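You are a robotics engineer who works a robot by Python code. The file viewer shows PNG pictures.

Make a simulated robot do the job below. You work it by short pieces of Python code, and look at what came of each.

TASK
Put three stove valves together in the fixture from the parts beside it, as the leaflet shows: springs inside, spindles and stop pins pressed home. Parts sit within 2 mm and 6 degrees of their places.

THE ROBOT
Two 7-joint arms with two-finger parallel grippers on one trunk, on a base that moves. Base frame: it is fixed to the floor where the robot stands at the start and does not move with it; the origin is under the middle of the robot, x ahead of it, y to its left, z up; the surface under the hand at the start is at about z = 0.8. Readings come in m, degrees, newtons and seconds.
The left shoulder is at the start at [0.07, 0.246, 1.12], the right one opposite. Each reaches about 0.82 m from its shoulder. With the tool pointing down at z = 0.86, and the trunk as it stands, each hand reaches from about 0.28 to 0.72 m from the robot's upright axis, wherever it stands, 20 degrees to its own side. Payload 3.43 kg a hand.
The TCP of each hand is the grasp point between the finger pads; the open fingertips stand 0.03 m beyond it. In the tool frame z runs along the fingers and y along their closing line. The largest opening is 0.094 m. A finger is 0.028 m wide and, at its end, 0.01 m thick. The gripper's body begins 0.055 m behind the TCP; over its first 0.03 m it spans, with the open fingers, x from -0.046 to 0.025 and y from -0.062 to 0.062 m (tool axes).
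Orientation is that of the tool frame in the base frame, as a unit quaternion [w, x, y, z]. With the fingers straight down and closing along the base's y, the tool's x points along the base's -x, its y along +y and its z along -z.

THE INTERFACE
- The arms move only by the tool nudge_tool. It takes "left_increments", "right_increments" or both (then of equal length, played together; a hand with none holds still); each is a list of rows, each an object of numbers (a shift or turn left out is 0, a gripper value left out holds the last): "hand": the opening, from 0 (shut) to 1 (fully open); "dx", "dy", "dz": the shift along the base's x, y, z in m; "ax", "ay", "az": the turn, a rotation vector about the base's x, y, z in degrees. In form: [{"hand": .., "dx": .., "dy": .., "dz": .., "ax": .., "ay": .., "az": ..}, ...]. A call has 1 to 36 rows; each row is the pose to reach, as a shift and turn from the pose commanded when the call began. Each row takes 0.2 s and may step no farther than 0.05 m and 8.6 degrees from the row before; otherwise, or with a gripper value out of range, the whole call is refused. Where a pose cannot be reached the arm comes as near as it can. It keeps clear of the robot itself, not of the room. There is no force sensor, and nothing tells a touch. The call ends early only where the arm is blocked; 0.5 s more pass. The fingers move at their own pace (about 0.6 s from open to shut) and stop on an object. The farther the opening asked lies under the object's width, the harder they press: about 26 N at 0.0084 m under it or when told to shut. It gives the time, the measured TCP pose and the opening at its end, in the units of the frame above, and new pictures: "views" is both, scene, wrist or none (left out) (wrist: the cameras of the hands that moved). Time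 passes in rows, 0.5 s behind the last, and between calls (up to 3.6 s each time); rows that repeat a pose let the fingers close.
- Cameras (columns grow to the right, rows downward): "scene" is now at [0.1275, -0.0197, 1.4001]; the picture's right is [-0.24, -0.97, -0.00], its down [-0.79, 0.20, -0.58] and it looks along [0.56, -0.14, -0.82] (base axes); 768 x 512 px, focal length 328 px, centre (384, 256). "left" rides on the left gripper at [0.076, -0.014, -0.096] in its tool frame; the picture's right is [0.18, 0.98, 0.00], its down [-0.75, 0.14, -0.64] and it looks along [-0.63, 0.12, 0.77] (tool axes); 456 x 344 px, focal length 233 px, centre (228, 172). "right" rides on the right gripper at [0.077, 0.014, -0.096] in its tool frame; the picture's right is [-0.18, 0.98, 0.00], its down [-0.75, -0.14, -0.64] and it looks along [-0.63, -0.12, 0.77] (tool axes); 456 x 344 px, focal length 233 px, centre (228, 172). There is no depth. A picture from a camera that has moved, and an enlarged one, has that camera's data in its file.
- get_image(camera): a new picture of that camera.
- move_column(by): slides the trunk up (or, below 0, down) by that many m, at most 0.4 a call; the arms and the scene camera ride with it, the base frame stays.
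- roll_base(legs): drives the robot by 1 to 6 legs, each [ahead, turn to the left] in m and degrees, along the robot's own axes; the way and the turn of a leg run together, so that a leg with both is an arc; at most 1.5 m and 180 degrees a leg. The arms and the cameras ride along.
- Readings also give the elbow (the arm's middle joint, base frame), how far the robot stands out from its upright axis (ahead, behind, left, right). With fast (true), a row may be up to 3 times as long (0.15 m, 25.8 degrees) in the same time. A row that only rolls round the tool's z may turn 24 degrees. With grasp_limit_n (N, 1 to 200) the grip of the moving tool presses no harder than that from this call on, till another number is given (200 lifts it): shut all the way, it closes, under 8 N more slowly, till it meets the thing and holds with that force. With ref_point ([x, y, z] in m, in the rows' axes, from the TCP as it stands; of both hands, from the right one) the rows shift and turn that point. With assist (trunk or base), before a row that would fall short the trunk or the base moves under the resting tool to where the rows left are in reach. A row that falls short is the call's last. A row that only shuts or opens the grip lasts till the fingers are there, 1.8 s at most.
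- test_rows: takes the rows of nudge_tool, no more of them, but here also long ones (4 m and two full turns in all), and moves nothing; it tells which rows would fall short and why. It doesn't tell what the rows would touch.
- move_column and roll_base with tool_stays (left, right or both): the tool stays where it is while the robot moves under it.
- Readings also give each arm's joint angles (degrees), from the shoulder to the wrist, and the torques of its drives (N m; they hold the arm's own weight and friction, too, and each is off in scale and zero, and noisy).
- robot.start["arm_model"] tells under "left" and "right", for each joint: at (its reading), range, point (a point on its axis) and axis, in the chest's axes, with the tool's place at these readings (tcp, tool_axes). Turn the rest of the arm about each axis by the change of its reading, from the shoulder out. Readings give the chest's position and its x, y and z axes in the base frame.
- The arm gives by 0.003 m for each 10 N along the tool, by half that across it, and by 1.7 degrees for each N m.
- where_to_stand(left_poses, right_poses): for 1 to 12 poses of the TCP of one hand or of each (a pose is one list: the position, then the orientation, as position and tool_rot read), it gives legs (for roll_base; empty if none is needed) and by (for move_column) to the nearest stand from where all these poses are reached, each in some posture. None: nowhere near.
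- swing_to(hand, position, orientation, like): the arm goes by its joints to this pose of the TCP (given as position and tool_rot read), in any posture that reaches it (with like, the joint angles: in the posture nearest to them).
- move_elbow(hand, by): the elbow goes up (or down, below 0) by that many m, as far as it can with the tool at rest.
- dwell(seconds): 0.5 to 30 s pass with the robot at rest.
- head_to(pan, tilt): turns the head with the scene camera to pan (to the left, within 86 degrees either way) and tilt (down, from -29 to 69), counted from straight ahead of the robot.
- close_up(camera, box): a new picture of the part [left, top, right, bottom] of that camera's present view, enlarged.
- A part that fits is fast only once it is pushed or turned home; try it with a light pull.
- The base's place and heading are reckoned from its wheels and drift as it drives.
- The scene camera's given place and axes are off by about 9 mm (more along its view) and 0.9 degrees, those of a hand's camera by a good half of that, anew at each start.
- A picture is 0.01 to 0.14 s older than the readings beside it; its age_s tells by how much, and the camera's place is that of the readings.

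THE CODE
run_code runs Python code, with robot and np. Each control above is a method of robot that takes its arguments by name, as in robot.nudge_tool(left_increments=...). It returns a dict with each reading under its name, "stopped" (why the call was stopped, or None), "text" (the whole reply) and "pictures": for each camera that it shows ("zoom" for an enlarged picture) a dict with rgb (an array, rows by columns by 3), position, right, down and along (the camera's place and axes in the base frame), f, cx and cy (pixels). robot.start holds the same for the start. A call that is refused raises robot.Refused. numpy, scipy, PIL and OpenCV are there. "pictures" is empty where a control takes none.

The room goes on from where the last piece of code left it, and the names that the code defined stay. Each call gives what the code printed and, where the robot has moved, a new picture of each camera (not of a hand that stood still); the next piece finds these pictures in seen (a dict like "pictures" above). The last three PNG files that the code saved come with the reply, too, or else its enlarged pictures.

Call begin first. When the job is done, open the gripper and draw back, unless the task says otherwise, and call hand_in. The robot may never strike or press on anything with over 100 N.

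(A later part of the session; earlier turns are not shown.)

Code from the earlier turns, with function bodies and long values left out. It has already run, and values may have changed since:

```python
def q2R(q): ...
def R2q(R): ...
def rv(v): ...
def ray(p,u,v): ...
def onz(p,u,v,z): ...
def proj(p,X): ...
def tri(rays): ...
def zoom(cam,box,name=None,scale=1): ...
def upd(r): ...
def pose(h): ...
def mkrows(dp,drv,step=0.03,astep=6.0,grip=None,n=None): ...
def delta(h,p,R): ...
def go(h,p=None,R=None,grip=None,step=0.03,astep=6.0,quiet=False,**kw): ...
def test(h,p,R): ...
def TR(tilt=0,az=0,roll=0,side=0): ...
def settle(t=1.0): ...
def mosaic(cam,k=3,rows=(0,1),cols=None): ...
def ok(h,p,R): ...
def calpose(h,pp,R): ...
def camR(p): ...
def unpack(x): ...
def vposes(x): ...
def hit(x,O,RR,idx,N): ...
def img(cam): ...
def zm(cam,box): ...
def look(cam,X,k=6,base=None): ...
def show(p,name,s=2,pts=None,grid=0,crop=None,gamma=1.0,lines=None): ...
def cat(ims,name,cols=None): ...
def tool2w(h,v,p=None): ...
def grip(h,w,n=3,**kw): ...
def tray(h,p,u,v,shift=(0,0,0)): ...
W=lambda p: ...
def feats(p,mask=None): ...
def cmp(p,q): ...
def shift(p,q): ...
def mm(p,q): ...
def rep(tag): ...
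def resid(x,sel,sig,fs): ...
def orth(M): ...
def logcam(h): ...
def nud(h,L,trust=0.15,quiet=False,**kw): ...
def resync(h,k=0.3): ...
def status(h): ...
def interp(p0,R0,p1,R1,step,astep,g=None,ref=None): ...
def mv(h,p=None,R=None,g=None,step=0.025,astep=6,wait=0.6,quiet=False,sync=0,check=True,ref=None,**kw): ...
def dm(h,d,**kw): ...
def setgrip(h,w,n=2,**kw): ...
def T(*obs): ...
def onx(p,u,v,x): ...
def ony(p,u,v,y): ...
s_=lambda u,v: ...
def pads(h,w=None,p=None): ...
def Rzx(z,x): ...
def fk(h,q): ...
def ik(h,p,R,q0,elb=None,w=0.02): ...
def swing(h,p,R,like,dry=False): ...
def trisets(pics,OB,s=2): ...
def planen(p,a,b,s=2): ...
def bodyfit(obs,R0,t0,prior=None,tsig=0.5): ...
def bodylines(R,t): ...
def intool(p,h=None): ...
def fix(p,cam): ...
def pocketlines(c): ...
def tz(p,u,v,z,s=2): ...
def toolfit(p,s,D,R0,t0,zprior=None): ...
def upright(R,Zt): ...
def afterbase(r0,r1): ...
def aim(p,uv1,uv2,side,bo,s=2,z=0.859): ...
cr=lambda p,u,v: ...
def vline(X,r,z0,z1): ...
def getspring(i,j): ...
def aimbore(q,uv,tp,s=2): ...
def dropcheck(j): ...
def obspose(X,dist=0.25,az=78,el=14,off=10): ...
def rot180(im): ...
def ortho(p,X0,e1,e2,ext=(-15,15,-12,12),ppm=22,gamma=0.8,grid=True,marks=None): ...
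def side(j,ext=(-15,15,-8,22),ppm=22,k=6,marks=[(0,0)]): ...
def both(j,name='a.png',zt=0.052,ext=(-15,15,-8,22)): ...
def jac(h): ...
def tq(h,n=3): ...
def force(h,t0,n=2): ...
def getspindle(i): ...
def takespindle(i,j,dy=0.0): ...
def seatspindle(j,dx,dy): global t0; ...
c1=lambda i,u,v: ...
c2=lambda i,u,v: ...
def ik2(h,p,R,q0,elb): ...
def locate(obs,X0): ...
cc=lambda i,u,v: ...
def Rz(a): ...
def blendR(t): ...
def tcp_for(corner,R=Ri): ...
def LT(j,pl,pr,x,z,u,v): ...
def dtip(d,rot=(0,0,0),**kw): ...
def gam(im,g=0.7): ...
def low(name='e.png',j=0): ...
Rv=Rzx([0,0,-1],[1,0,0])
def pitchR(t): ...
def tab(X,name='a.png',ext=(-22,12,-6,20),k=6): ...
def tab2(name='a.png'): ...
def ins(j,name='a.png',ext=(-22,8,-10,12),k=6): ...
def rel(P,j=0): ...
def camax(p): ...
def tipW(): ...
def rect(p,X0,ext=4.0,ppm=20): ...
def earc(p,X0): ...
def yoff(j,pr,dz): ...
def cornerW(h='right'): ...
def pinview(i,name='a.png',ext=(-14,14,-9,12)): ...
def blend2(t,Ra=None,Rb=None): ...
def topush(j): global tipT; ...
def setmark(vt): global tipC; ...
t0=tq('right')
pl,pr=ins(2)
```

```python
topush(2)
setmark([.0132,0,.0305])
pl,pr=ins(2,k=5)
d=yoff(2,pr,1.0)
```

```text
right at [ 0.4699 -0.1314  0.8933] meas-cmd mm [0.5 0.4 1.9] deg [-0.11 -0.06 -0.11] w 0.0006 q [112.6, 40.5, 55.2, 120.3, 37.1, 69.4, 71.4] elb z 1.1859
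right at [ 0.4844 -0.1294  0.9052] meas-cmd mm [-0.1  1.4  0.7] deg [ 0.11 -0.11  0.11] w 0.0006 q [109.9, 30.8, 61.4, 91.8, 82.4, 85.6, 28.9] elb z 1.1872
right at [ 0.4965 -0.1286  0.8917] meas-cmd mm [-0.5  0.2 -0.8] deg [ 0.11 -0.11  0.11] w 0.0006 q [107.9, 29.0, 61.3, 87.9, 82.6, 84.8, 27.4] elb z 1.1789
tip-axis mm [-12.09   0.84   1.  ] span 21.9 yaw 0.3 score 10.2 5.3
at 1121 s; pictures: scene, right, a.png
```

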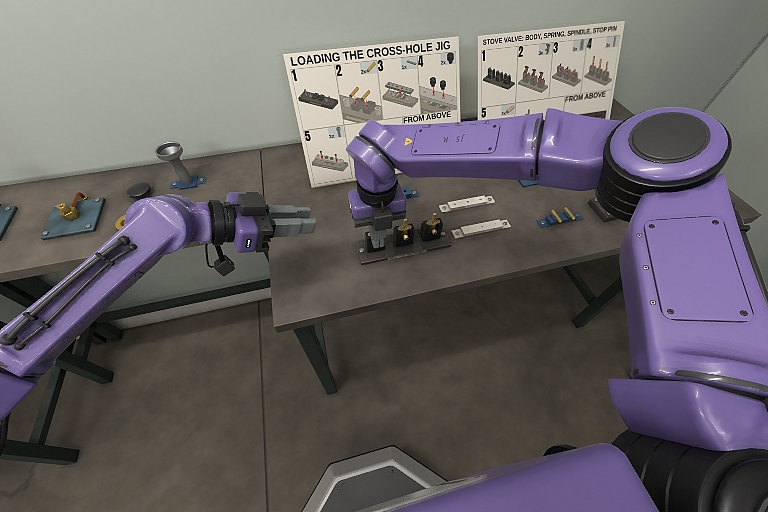

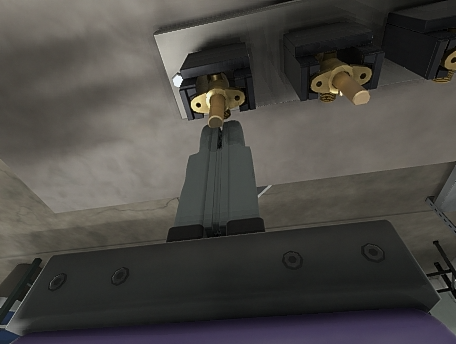

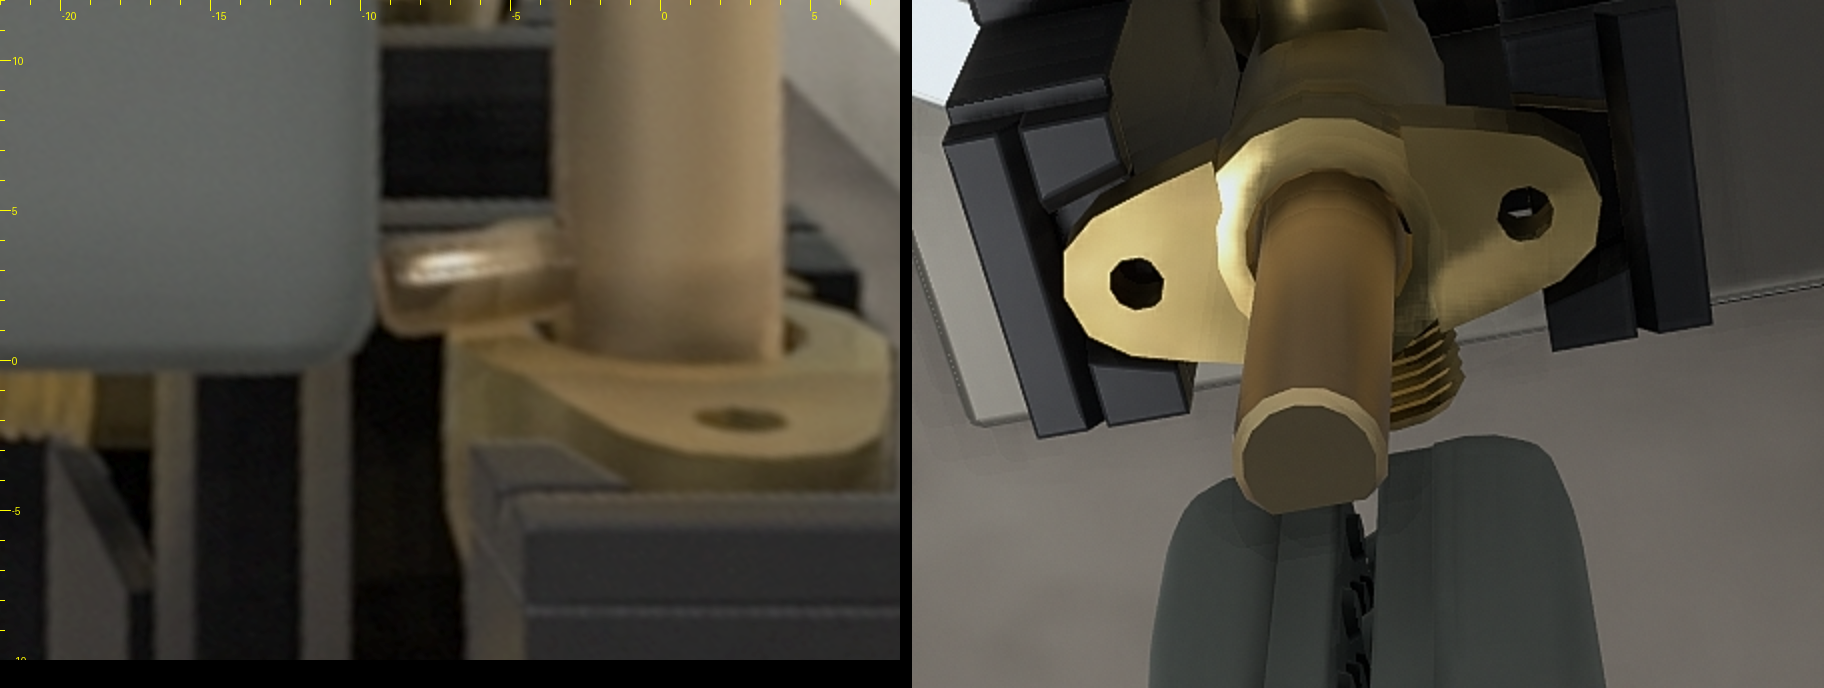

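```python
dtip([0.0,1.3,-0.7],step=0.0008)
t0=tq('right')
dtip([2.6,0,0],step=0.0007)
print(force('right',t0))
pl,pr=ins(2,'b.png',k=5); d=yoff(2,pr,0.5)
dtip([2.0,0,0.4],step=0.0005)
print(force('right',t0))
pl,pr=ins(2,k=5); d=yoff(2,pr,0.8)
```

```text
right at [ 0.4963 -0.1268  0.8915] meas-cmd mm [-0.7  0.7 -0.3] deg [ 0.11 -0.11  0.11] w 0.0006 q [107.7, 28.6, 61.4, 87.8, 82.6, 84.7, 27.7] elb z 1.1784
right at [ 0.4993 -0.1263  0.8926] meas-cmd mm [-0.3  1.2  0.8] deg [ 0.11 -0.11  0.11] w 0.0006 q [107.6, 28.3, 61.4, 87.1, 82.7, 84.8, 27.3] elb z 1.179
[ 0.6 -0.3 -0.1]
tip-axis mm [-10.04   3.42   0.5 ] span 21.9 yaw 0.5 score 10.1 4.8
right at [ 0.5013 -0.1261  0.8926] meas-cmd mm [-0.3  1.4  0.4] deg [ 0.11 -0.11  0.11] w 0.0006 q [107.5, 28.1, 61.5, 86.5, 82.9, 84.9, 26.9] elb z 1.1805
[ 0.7 -0.2 -0.3]
tip-axis mm [-7.99  3.05  0.8 ] span 21.85 yaw 0.5 score 10.3 4.3
at 1129 s; pictures: scene, right, b.png, a.png
```

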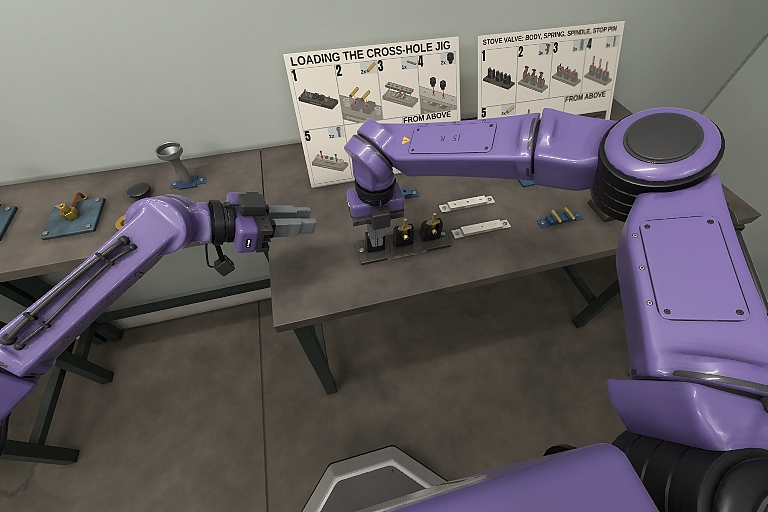

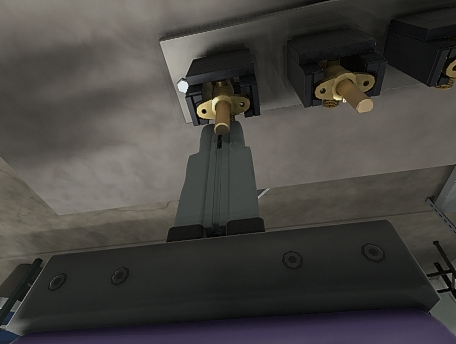

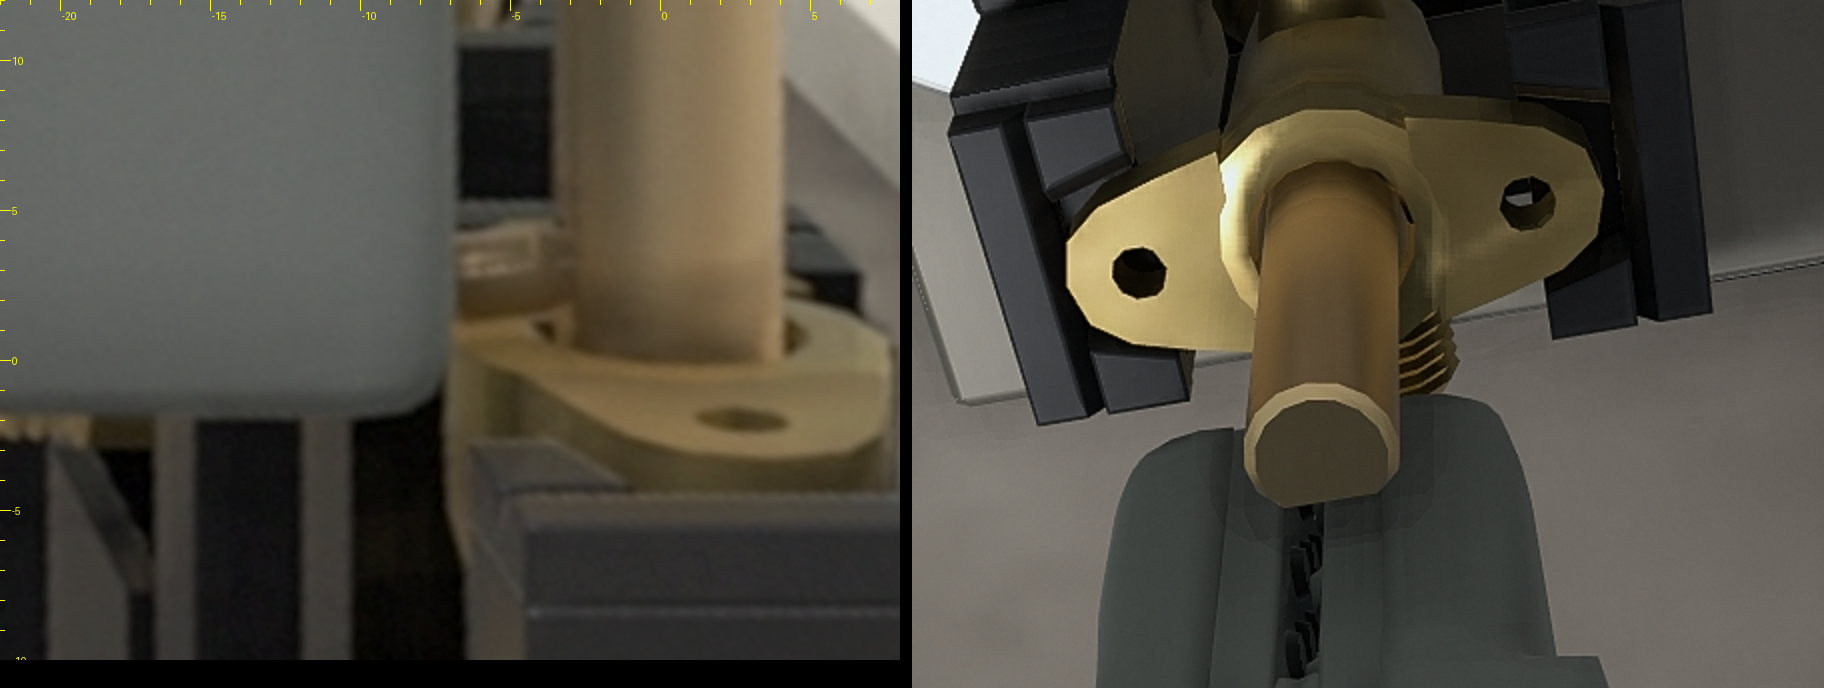

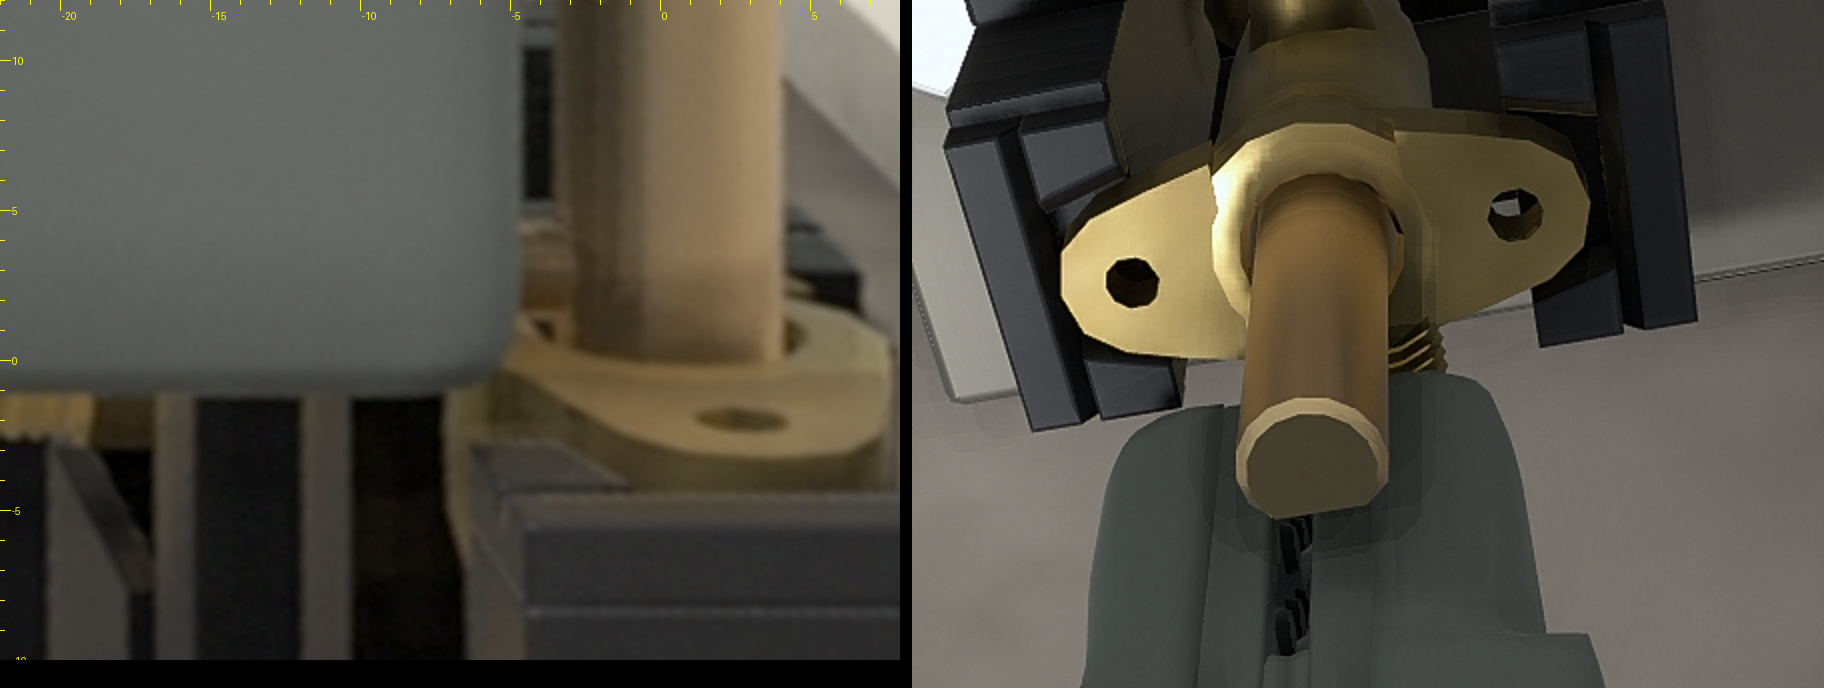

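```python
for k in range(6):
    dtip([0.9,0,0],step=0.0005,quiet=True)
    f=force('right',t0); print(k,f)
    if f[0]>5.5: break
pl,pr=ins(2,'b.png',k=5); d=yoff(2,pr,0.8)
dtip([-3.2,0,-0.1],step=0.0007)
dtip([-4,0,0],step=0.0015)
pl,pr=ins(2,'a.png',k=5); d=yoff(2,pr,0.8)
```

```text
0 [ 1.5 -0.2  0.2]
1 [ 3.8 -0.6 -0.4]
2 [ 6.6 -0.6 -1.3]
tip-axis mm [-7.71  3.72  0.8 ] span 21.7 yaw 0.8 score 10.1 4.6
right at [ 0.5015 -0.1273  0.8925] meas-cmd mm [0.4 0.2 0.4] deg [ 0.11 -0.11  0.  ] w 0.0007 q [107.5, 28.2, 61.4, 86.6, 82.8, 84.9, 27.0] elb z 1.1795
right at [ 0.4963 -0.1276  0.8917] meas-cmd mm [-0.8 -0.1 -0.4] deg [ 0.11 -0.11  0.11] w 0.0007 q [107.7, 28.6, 61.4, 87.8, 82.6, 84.7, 27.7] elb z 1.1812
tip-axis mm [-12.77   3.08   0.8 ] span 22.05 yaw 0.8 score 10.3 5.2
at 1140 s; pictures: scene, right, b.png, a.png
```

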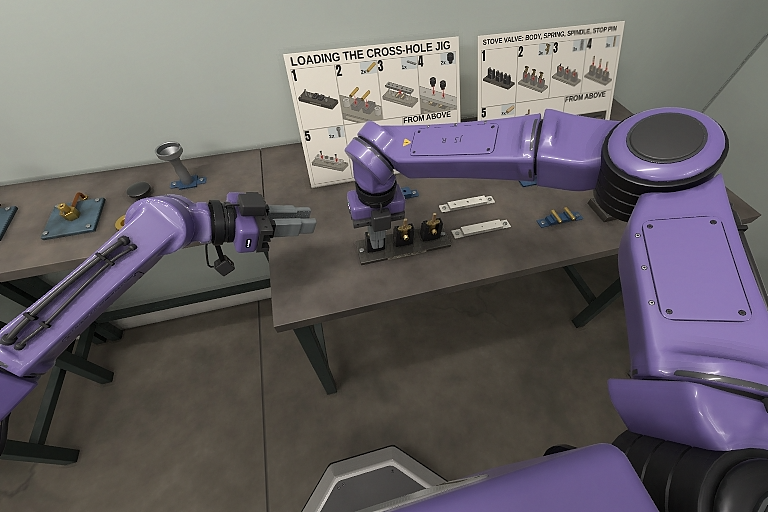

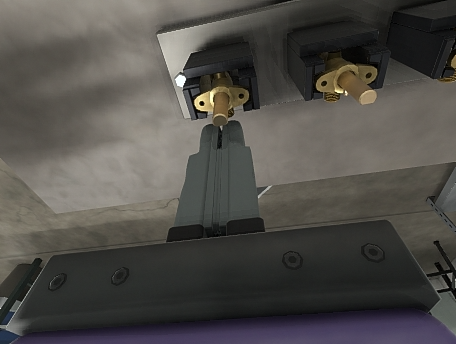

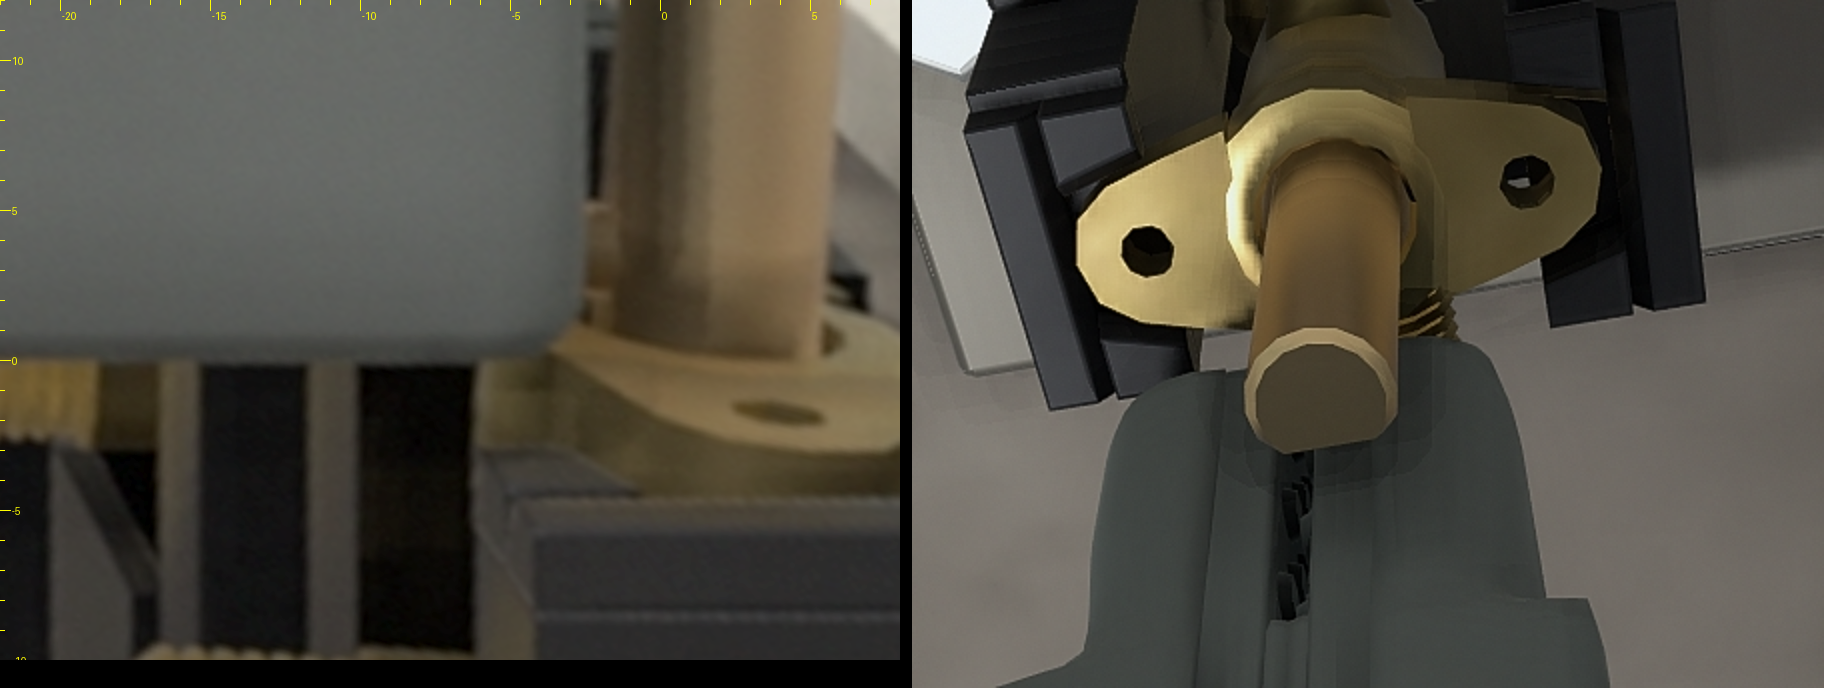

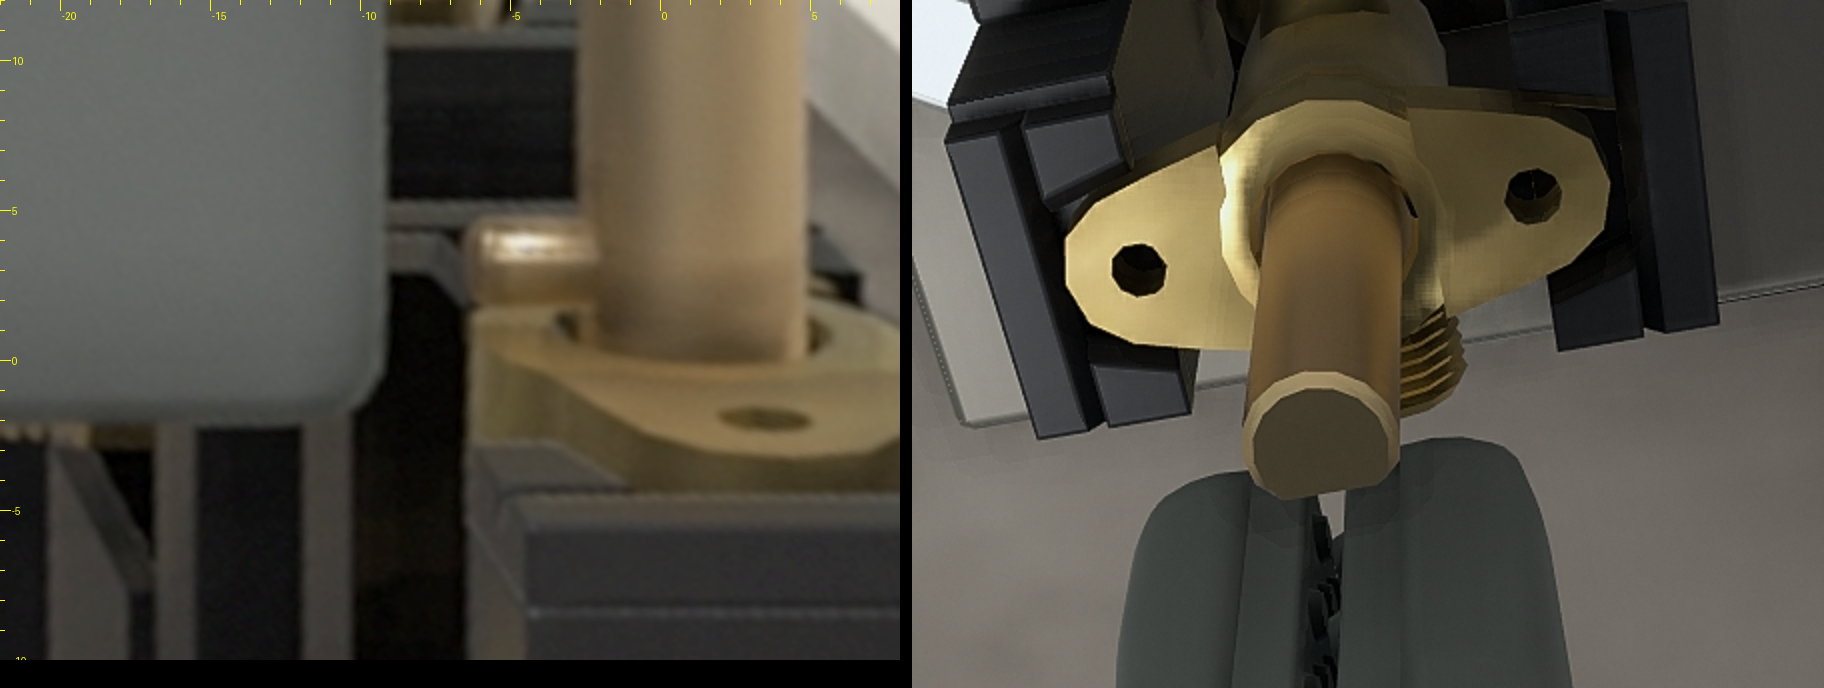

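```python
setgrip('right',0.007,2)
dtip([0,-3.0,0.5],step=0.001)
dtip([4.5,0,0],step=0.001)
pl,pr=ins(2,'b.png',k=5); d=yoff(2,pr,0.5)
dtip([-5.0-d[0]*1000,-d[1]*1000,0],step=0.0007)
pl,pr=ins(2,'a.png',k=5); d=yoff(2,pr,0.5)
```

```text
right at [ 0.4968 -0.1295  0.8939] meas-cmd mm [-0.3  1.   1.3] deg [ 0.11 -0.11  0.  ] w 0.0074 q [108.0, 29.1, 61.3, 88.0, 82.6, 84.8, 27.4] elb z 1.1807
right at [ 0.4999 -0.1299  0.8928] meas-cmd mm [-1.7  0.6  0.2] deg [ 0.11 -0.11  0.11] w 0.0074 q [107.7, 28.6, 61.3, 86.9, 82.8, 84.9, 26.8] elb z 1.1794
tip-axis mm [-9.84  0.8   0.5 ] span 21.8 yaw 0.8 score 10.4 4.5
right at [ 0.5059 -0.13    0.893 ] meas-cmd mm [-0.5  1.3  0.4] deg [ 0.11 -0.11  0.11] w 0.0074 q [107.4, 28.1, 61.4, 85.5, 83.1, 85.2, 25.7] elb z 1.1825
tip-axis mm [-4.71 -0.35  0.5 ] span 21.75 yaw 0.8 score 9.9 3.4
at 1146 s; pictures: scene, right, b.png, a.png
```

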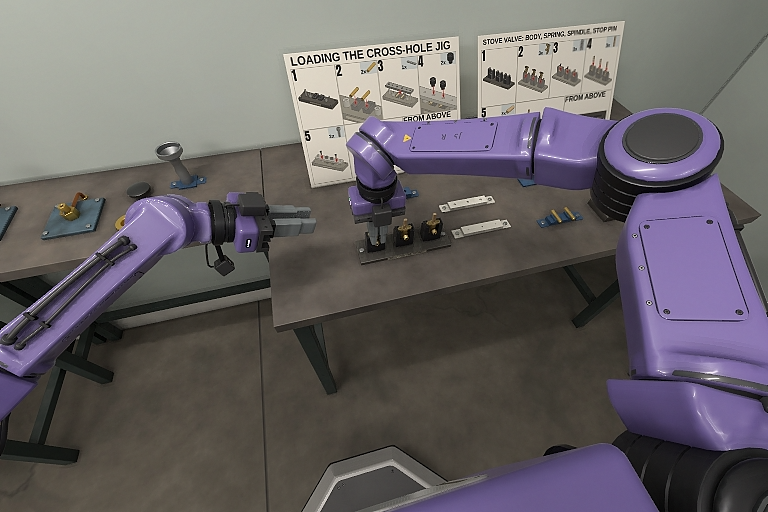

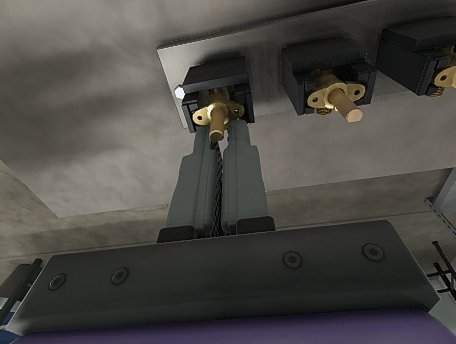

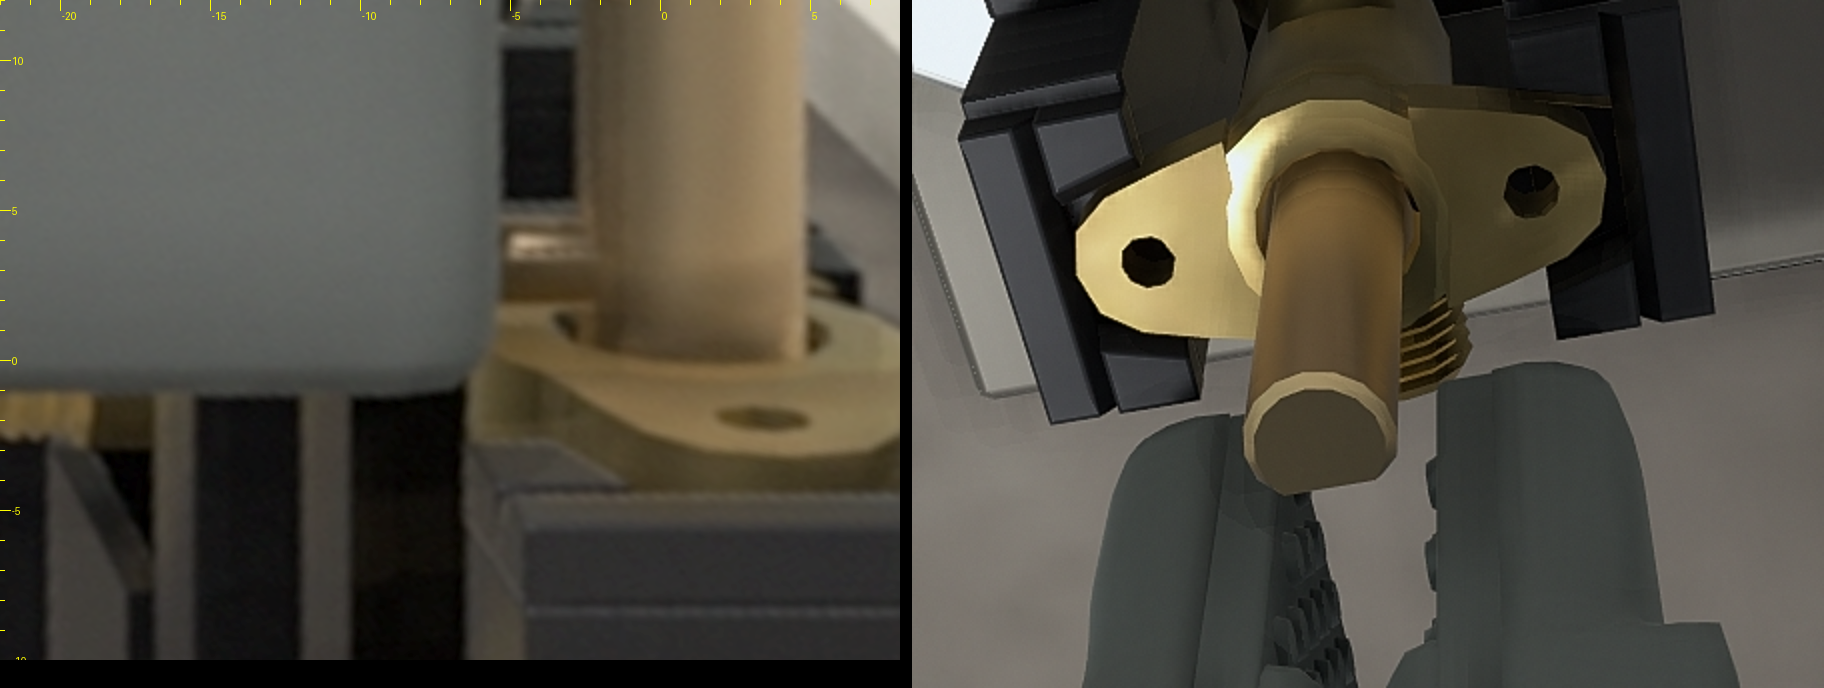

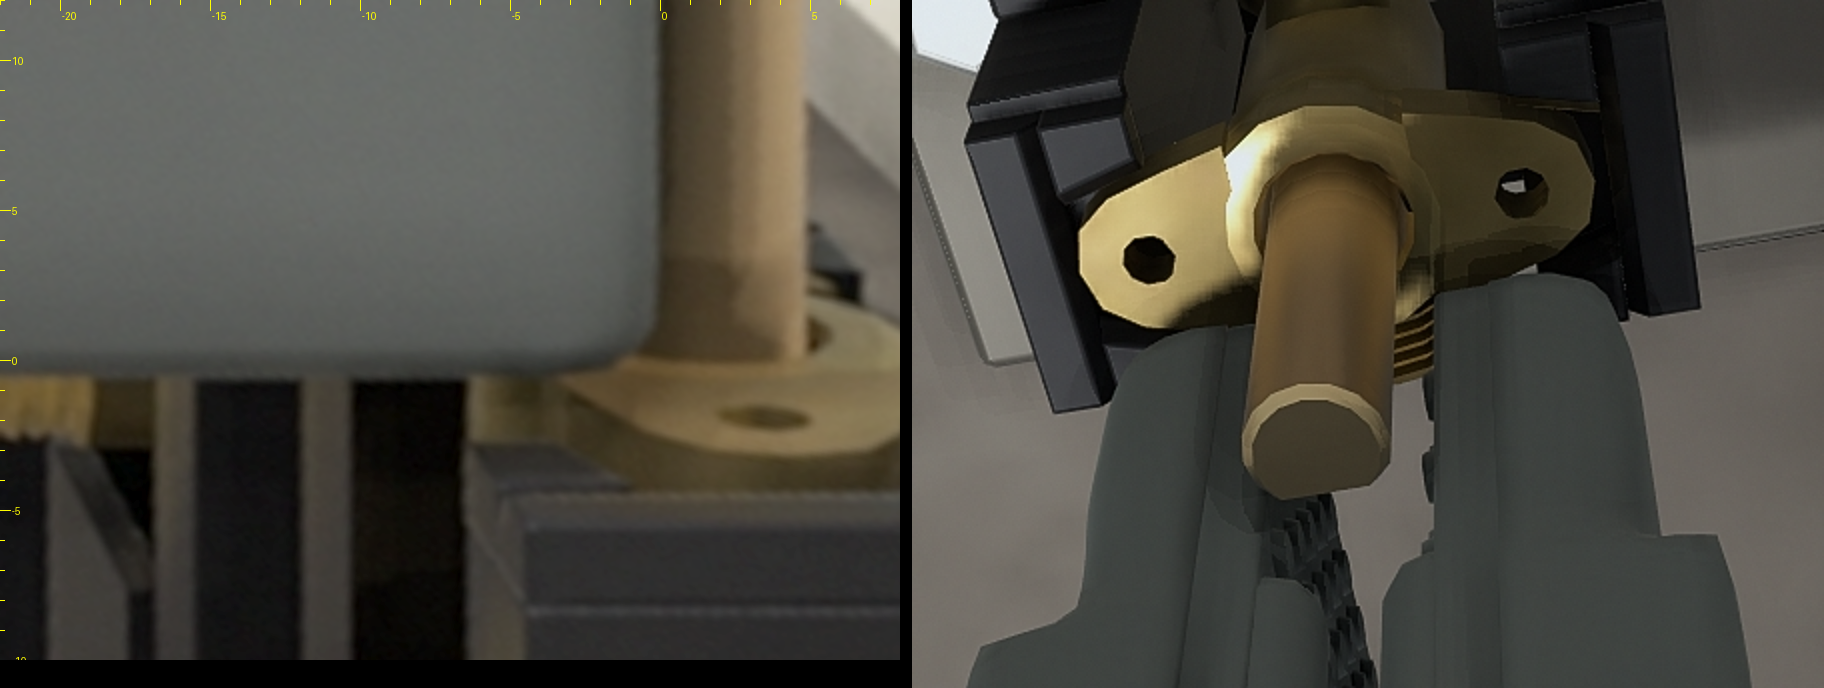

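```python
dtip([-0.2,0.2,-1.0],step=0.0005)
pl,pr=ins(2,'c.png',k=5); d=yoff(2,pr,0.5)
setgrip('right',0.0,5,grasp_limit_n=6)
status('right')
pl,pr=ins(2,'a.png',k=5); d=yoff(2,pr,0.5)
t0=tq('right')
dtip([-2.0,0,0],step=0.0005)
print(force('right',t0))
pl,pr=ins(2,'b.png',k=5); d=yoff(2,pr,0.5)
```

```text
right at [ 0.5055 -0.1306  0.8924] meas-cmd mm [-0.7  0.5  0.8] deg [ 0.11 -0.11  0.11] w 0.0074 q [107.3, 28.1, 61.3, 85.4, 83.0, 85.0, 25.8] elb z 1.1825
tip-axis mm [-4.01 -0.54  0.5 ] span 21.9 yaw 0.9 score 10.3 3.2
right at [ 0.5055 -0.1306  0.8924] meas-cmd mm [-0.7  0.5  0.8] deg [ 0.11 -0.11  0.11] w 0.0024 q [107.3, 28.0, 61.3, 85.3, 83.0, 85.0, 25.8] elb z 1.1794
tip-axis mm [-3.85  0.12  0.5 ] span 21.95 yaw 0.4 score 9.5 3.6
right at [ 0.5043 -0.1295  0.8919] meas-cmd mm [0.1 1.6 0.3] deg [ 0.11 -0.23  0.11] w 0.0024 q [107.4, 28.2, 61.3, 85.9, 82.8, 84.9, 26.3] elb z 1.1792
[-3.5  0.7 -1.2]
tip-axis mm [-4.03  0.15  0.5 ] span 22.0 yaw 0.0 score 8.7 2.9
at 1153 s; pictures: scene, right, c.png, a.png, b.png
```

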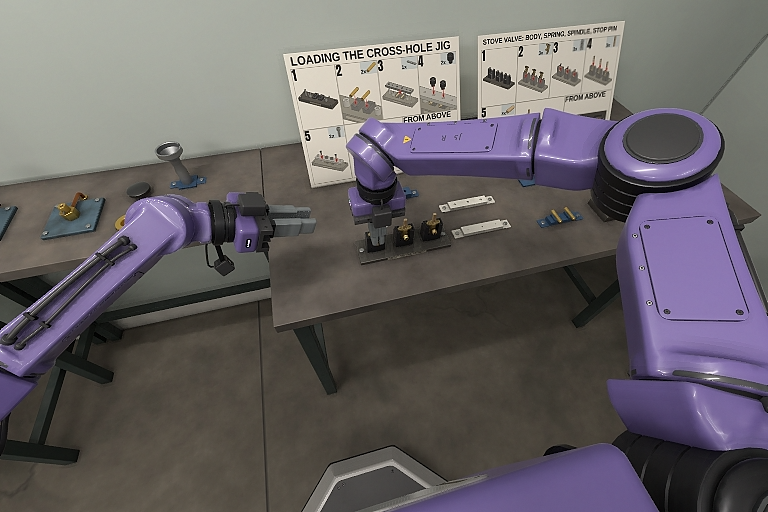

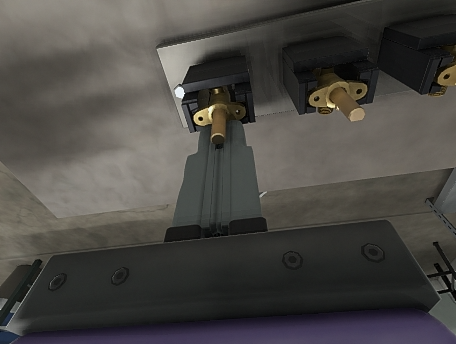

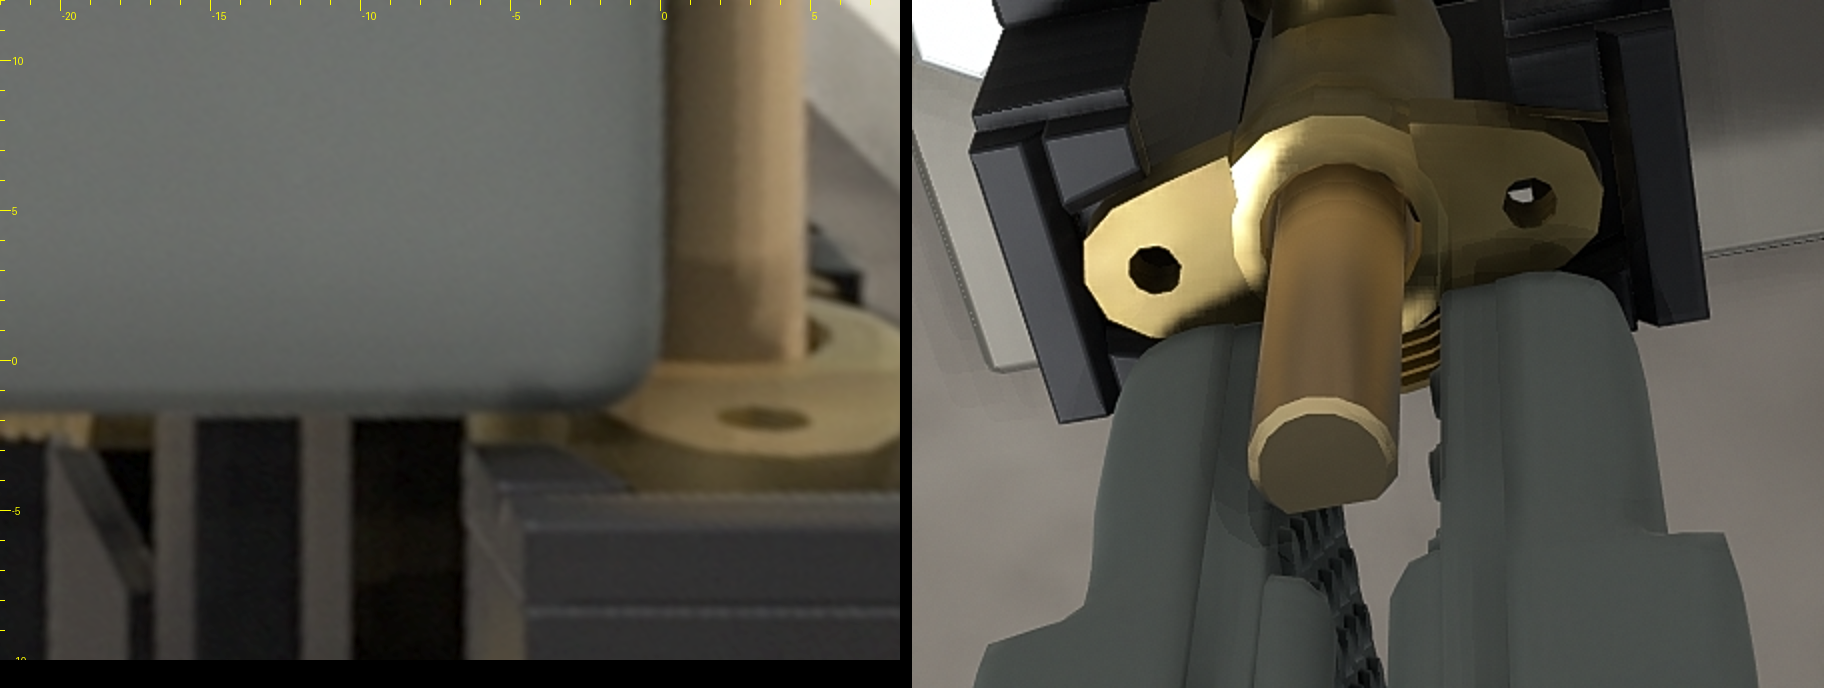

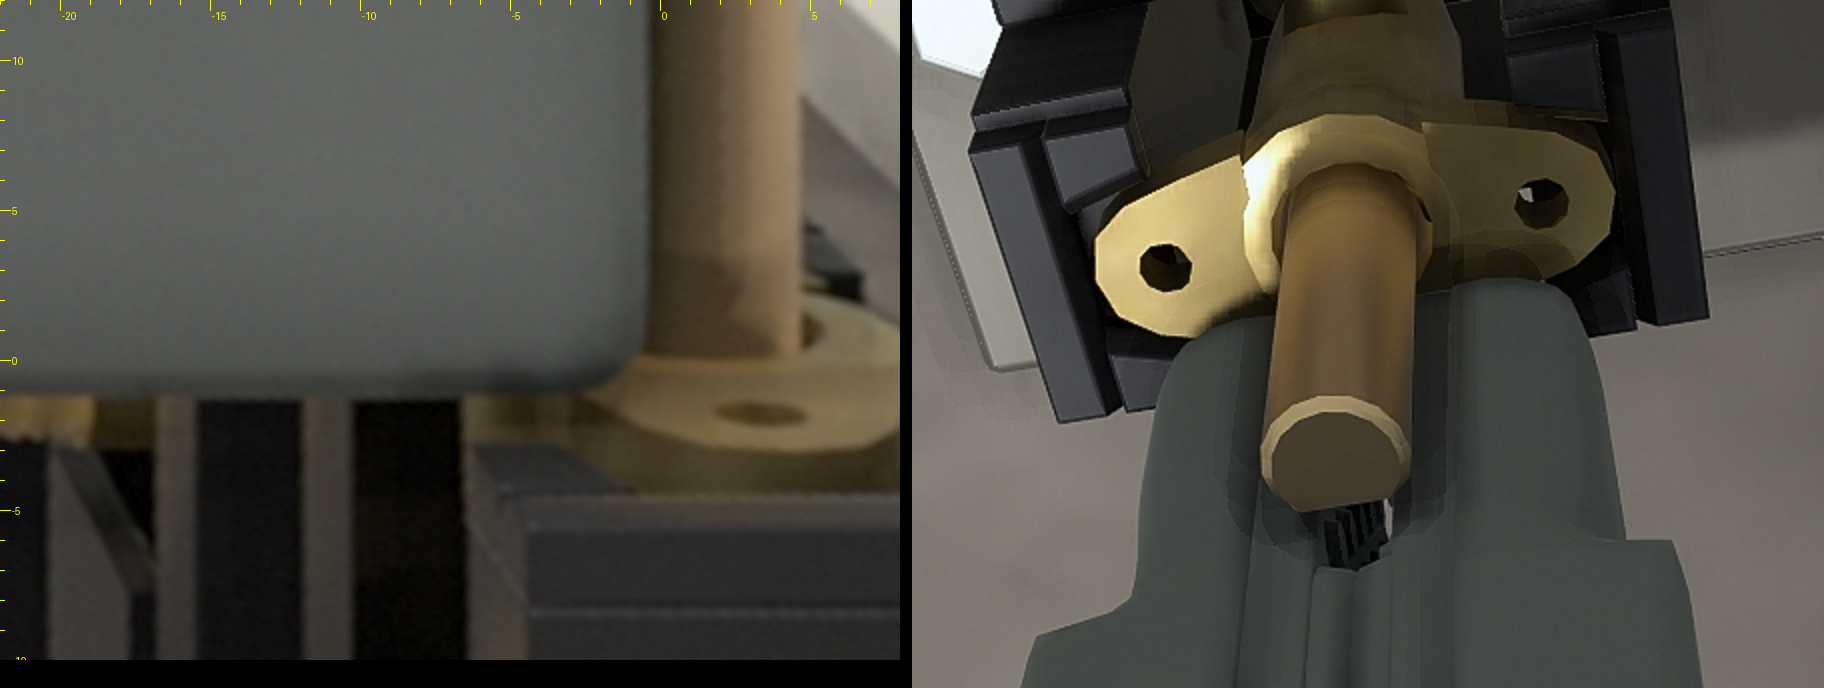

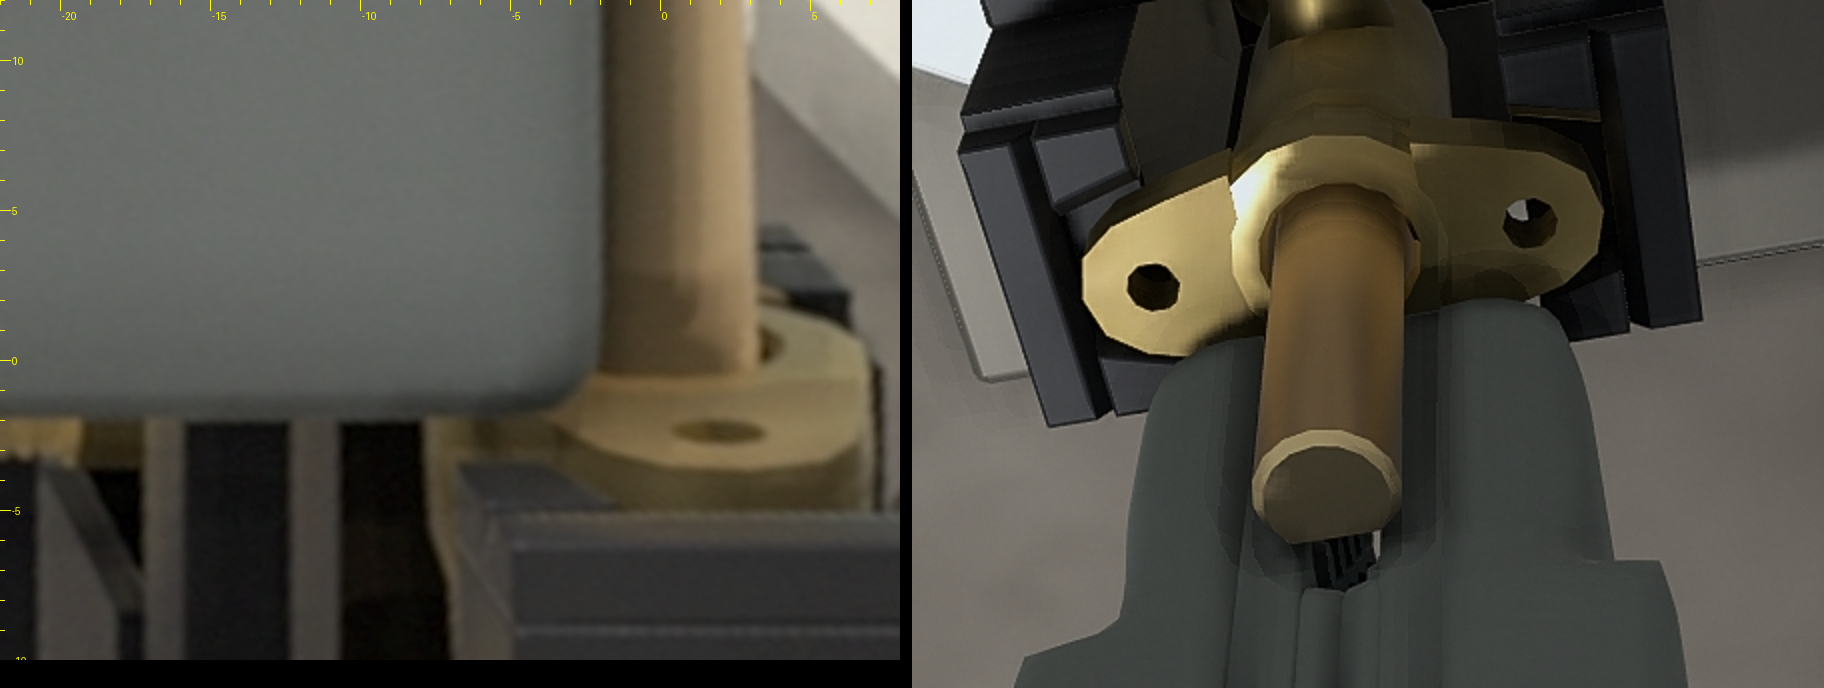

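```python
dtip([1.4,0,-0.1],step=0.0005); setgrip('right',0.007,3); dtip([-1.0,0,0.6],step=0.0007); dtip([-12,0,1],step=0.002); ins(2,'b.png',k=5)
status('right'); status('left')
```

```text
right at [ 0.5059 -0.1303  0.8923] meas-cmd mm [0.3 0.8 0.8] deg [ 0.11 -0.11  0.23] w 0.0024 q [107.3, 28.0, 61.3, 85.4, 83.0, 85.0, 25.8] elb z 1.1789
right at [ 0.5033 -0.1292  0.8935] meas-cmd mm [-1.3  1.9  1.4] deg [ 0.11 -0.11  0.23] w 0.0067 q [107.5, 28.3, 61.3, 85.9, 83.0, 85.1, 26.0] elb z 1.18
right at [ 0.4937 -0.1311  0.8921] meas-cmd mm [ 1.1  0.  -1. ] deg [ 0.11 -0.11  0.23] w 0.0067 q [108.2, 29.6, 61.2, 89.1, 82.4, 84.7, 27.9] elb z 1.1801
right at [ 0.4937 -0.1311  0.8921] meas-cmd mm [ 1.1  0.  -1. ] deg [ 0.11 -0.11  0.23] w 0.0067 q [108.2, 29.6, 61.2, 89.1, 82.4, 84.7, 27.9] elb z 1.1801
left at [0.5026 0.0179 0.9616] meas-cmd mm [-0.8 -0.3 -1.1] deg [-0.03 -0.12 -0.12] w 0.0199 q [58.4, 41.8, 118.1, 97.8, -58.1, -50.3, -32.1] elb z 1.0023
at 1160 s; pictures: scene, right, b.png
```

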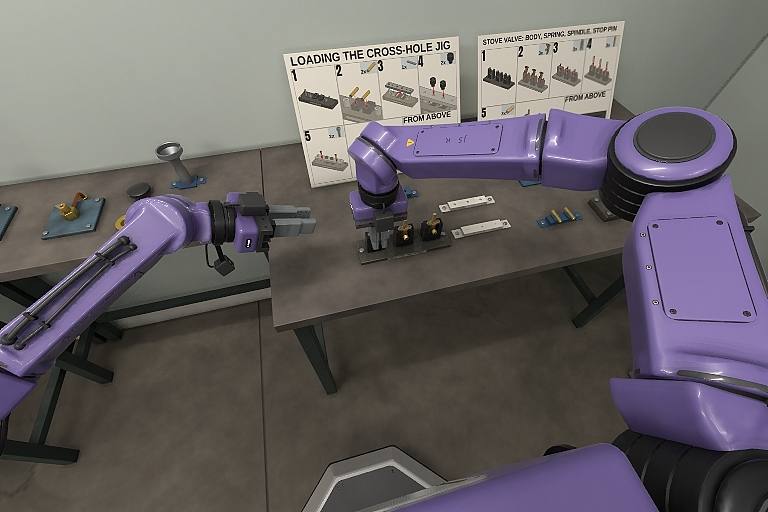

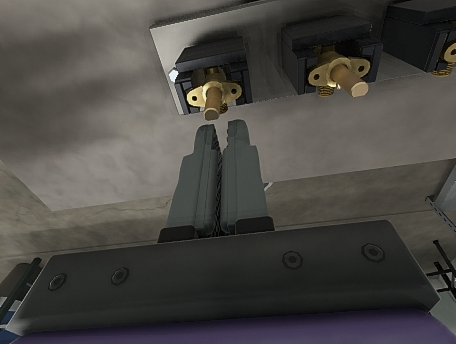

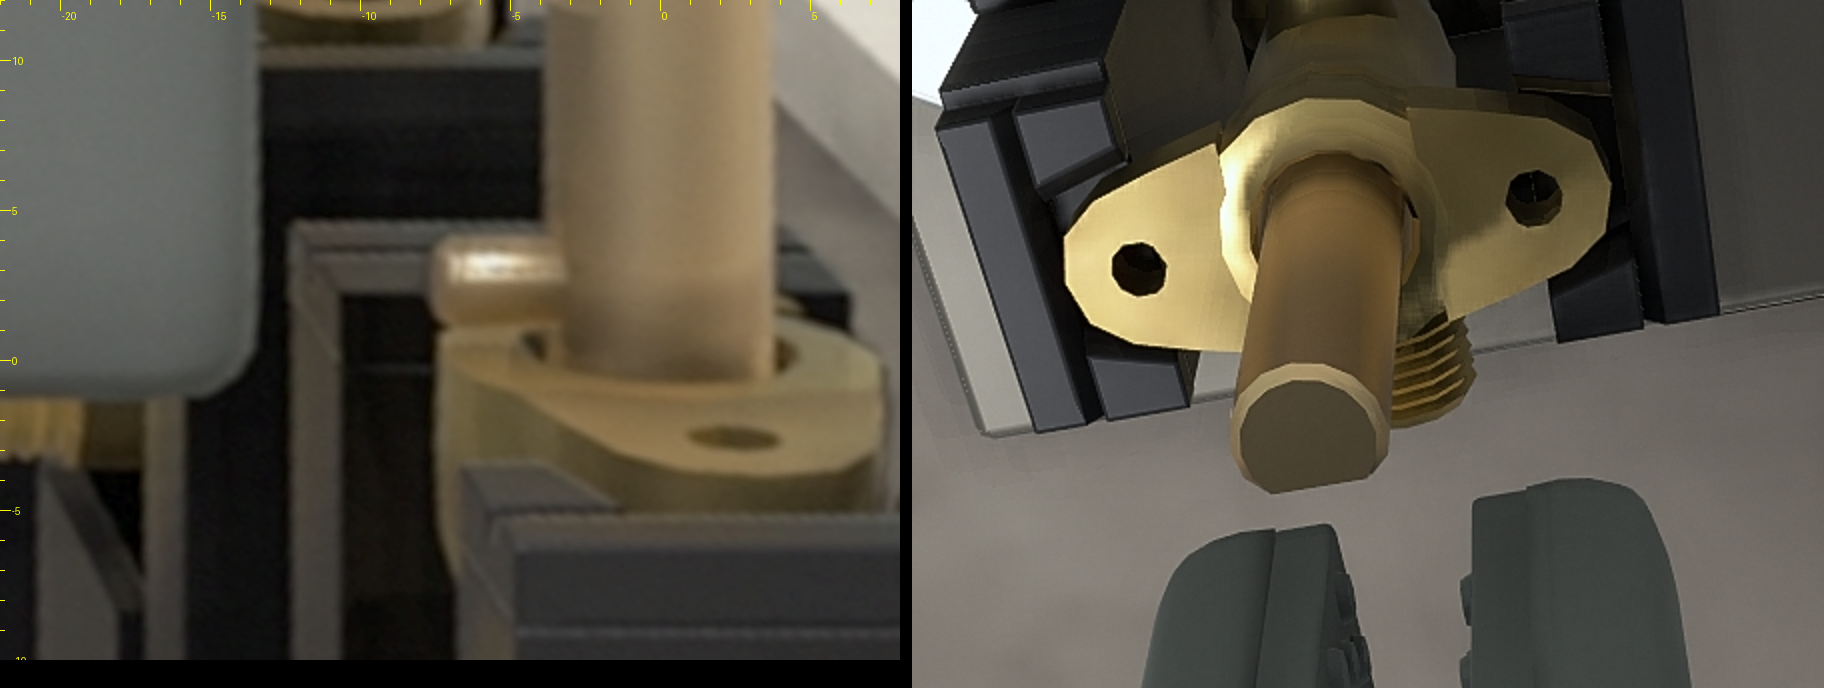

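```python
dtip([-10,0,3],step=0.004)
mv('right',[0.46,-0.16,0.93],Rv)
status('right')
print(test('right',[0.44,-0.196,0.92],pitchR(48)))
```

```text
right at [ 0.4817 -0.1304  0.8966] meas-cmd mm [-0.9  0.7  0.5] deg [ 0.11 -0.11  0.11] w 0.0067 q [109.1, 30.9, 61.2, 92.1, 82.0, 84.7, 29.6] elb z 1.1839
right at [ 0.4603 -0.1594  0.9302] meas-cmd mm [0.3 0.6 0.2] deg [ 0.11 -0.    0.11] w 0.0067 q [115.3, 38.3, 60.3, 100.0, 81.9, 88.1, 28.0] elb z 1.2031
right at [ 0.4603 -0.1594  0.9302] meas-cmd mm [0.3 0.6 0.2] deg [ 0.11 -0.    0.11] w 0.0067 q [115.3, 38.3, 60.3, 100.0, 81.9, 88.1, 28.0] elb z 1.2031
every row is in reach
at 1163 s; pictures: scene, right
```

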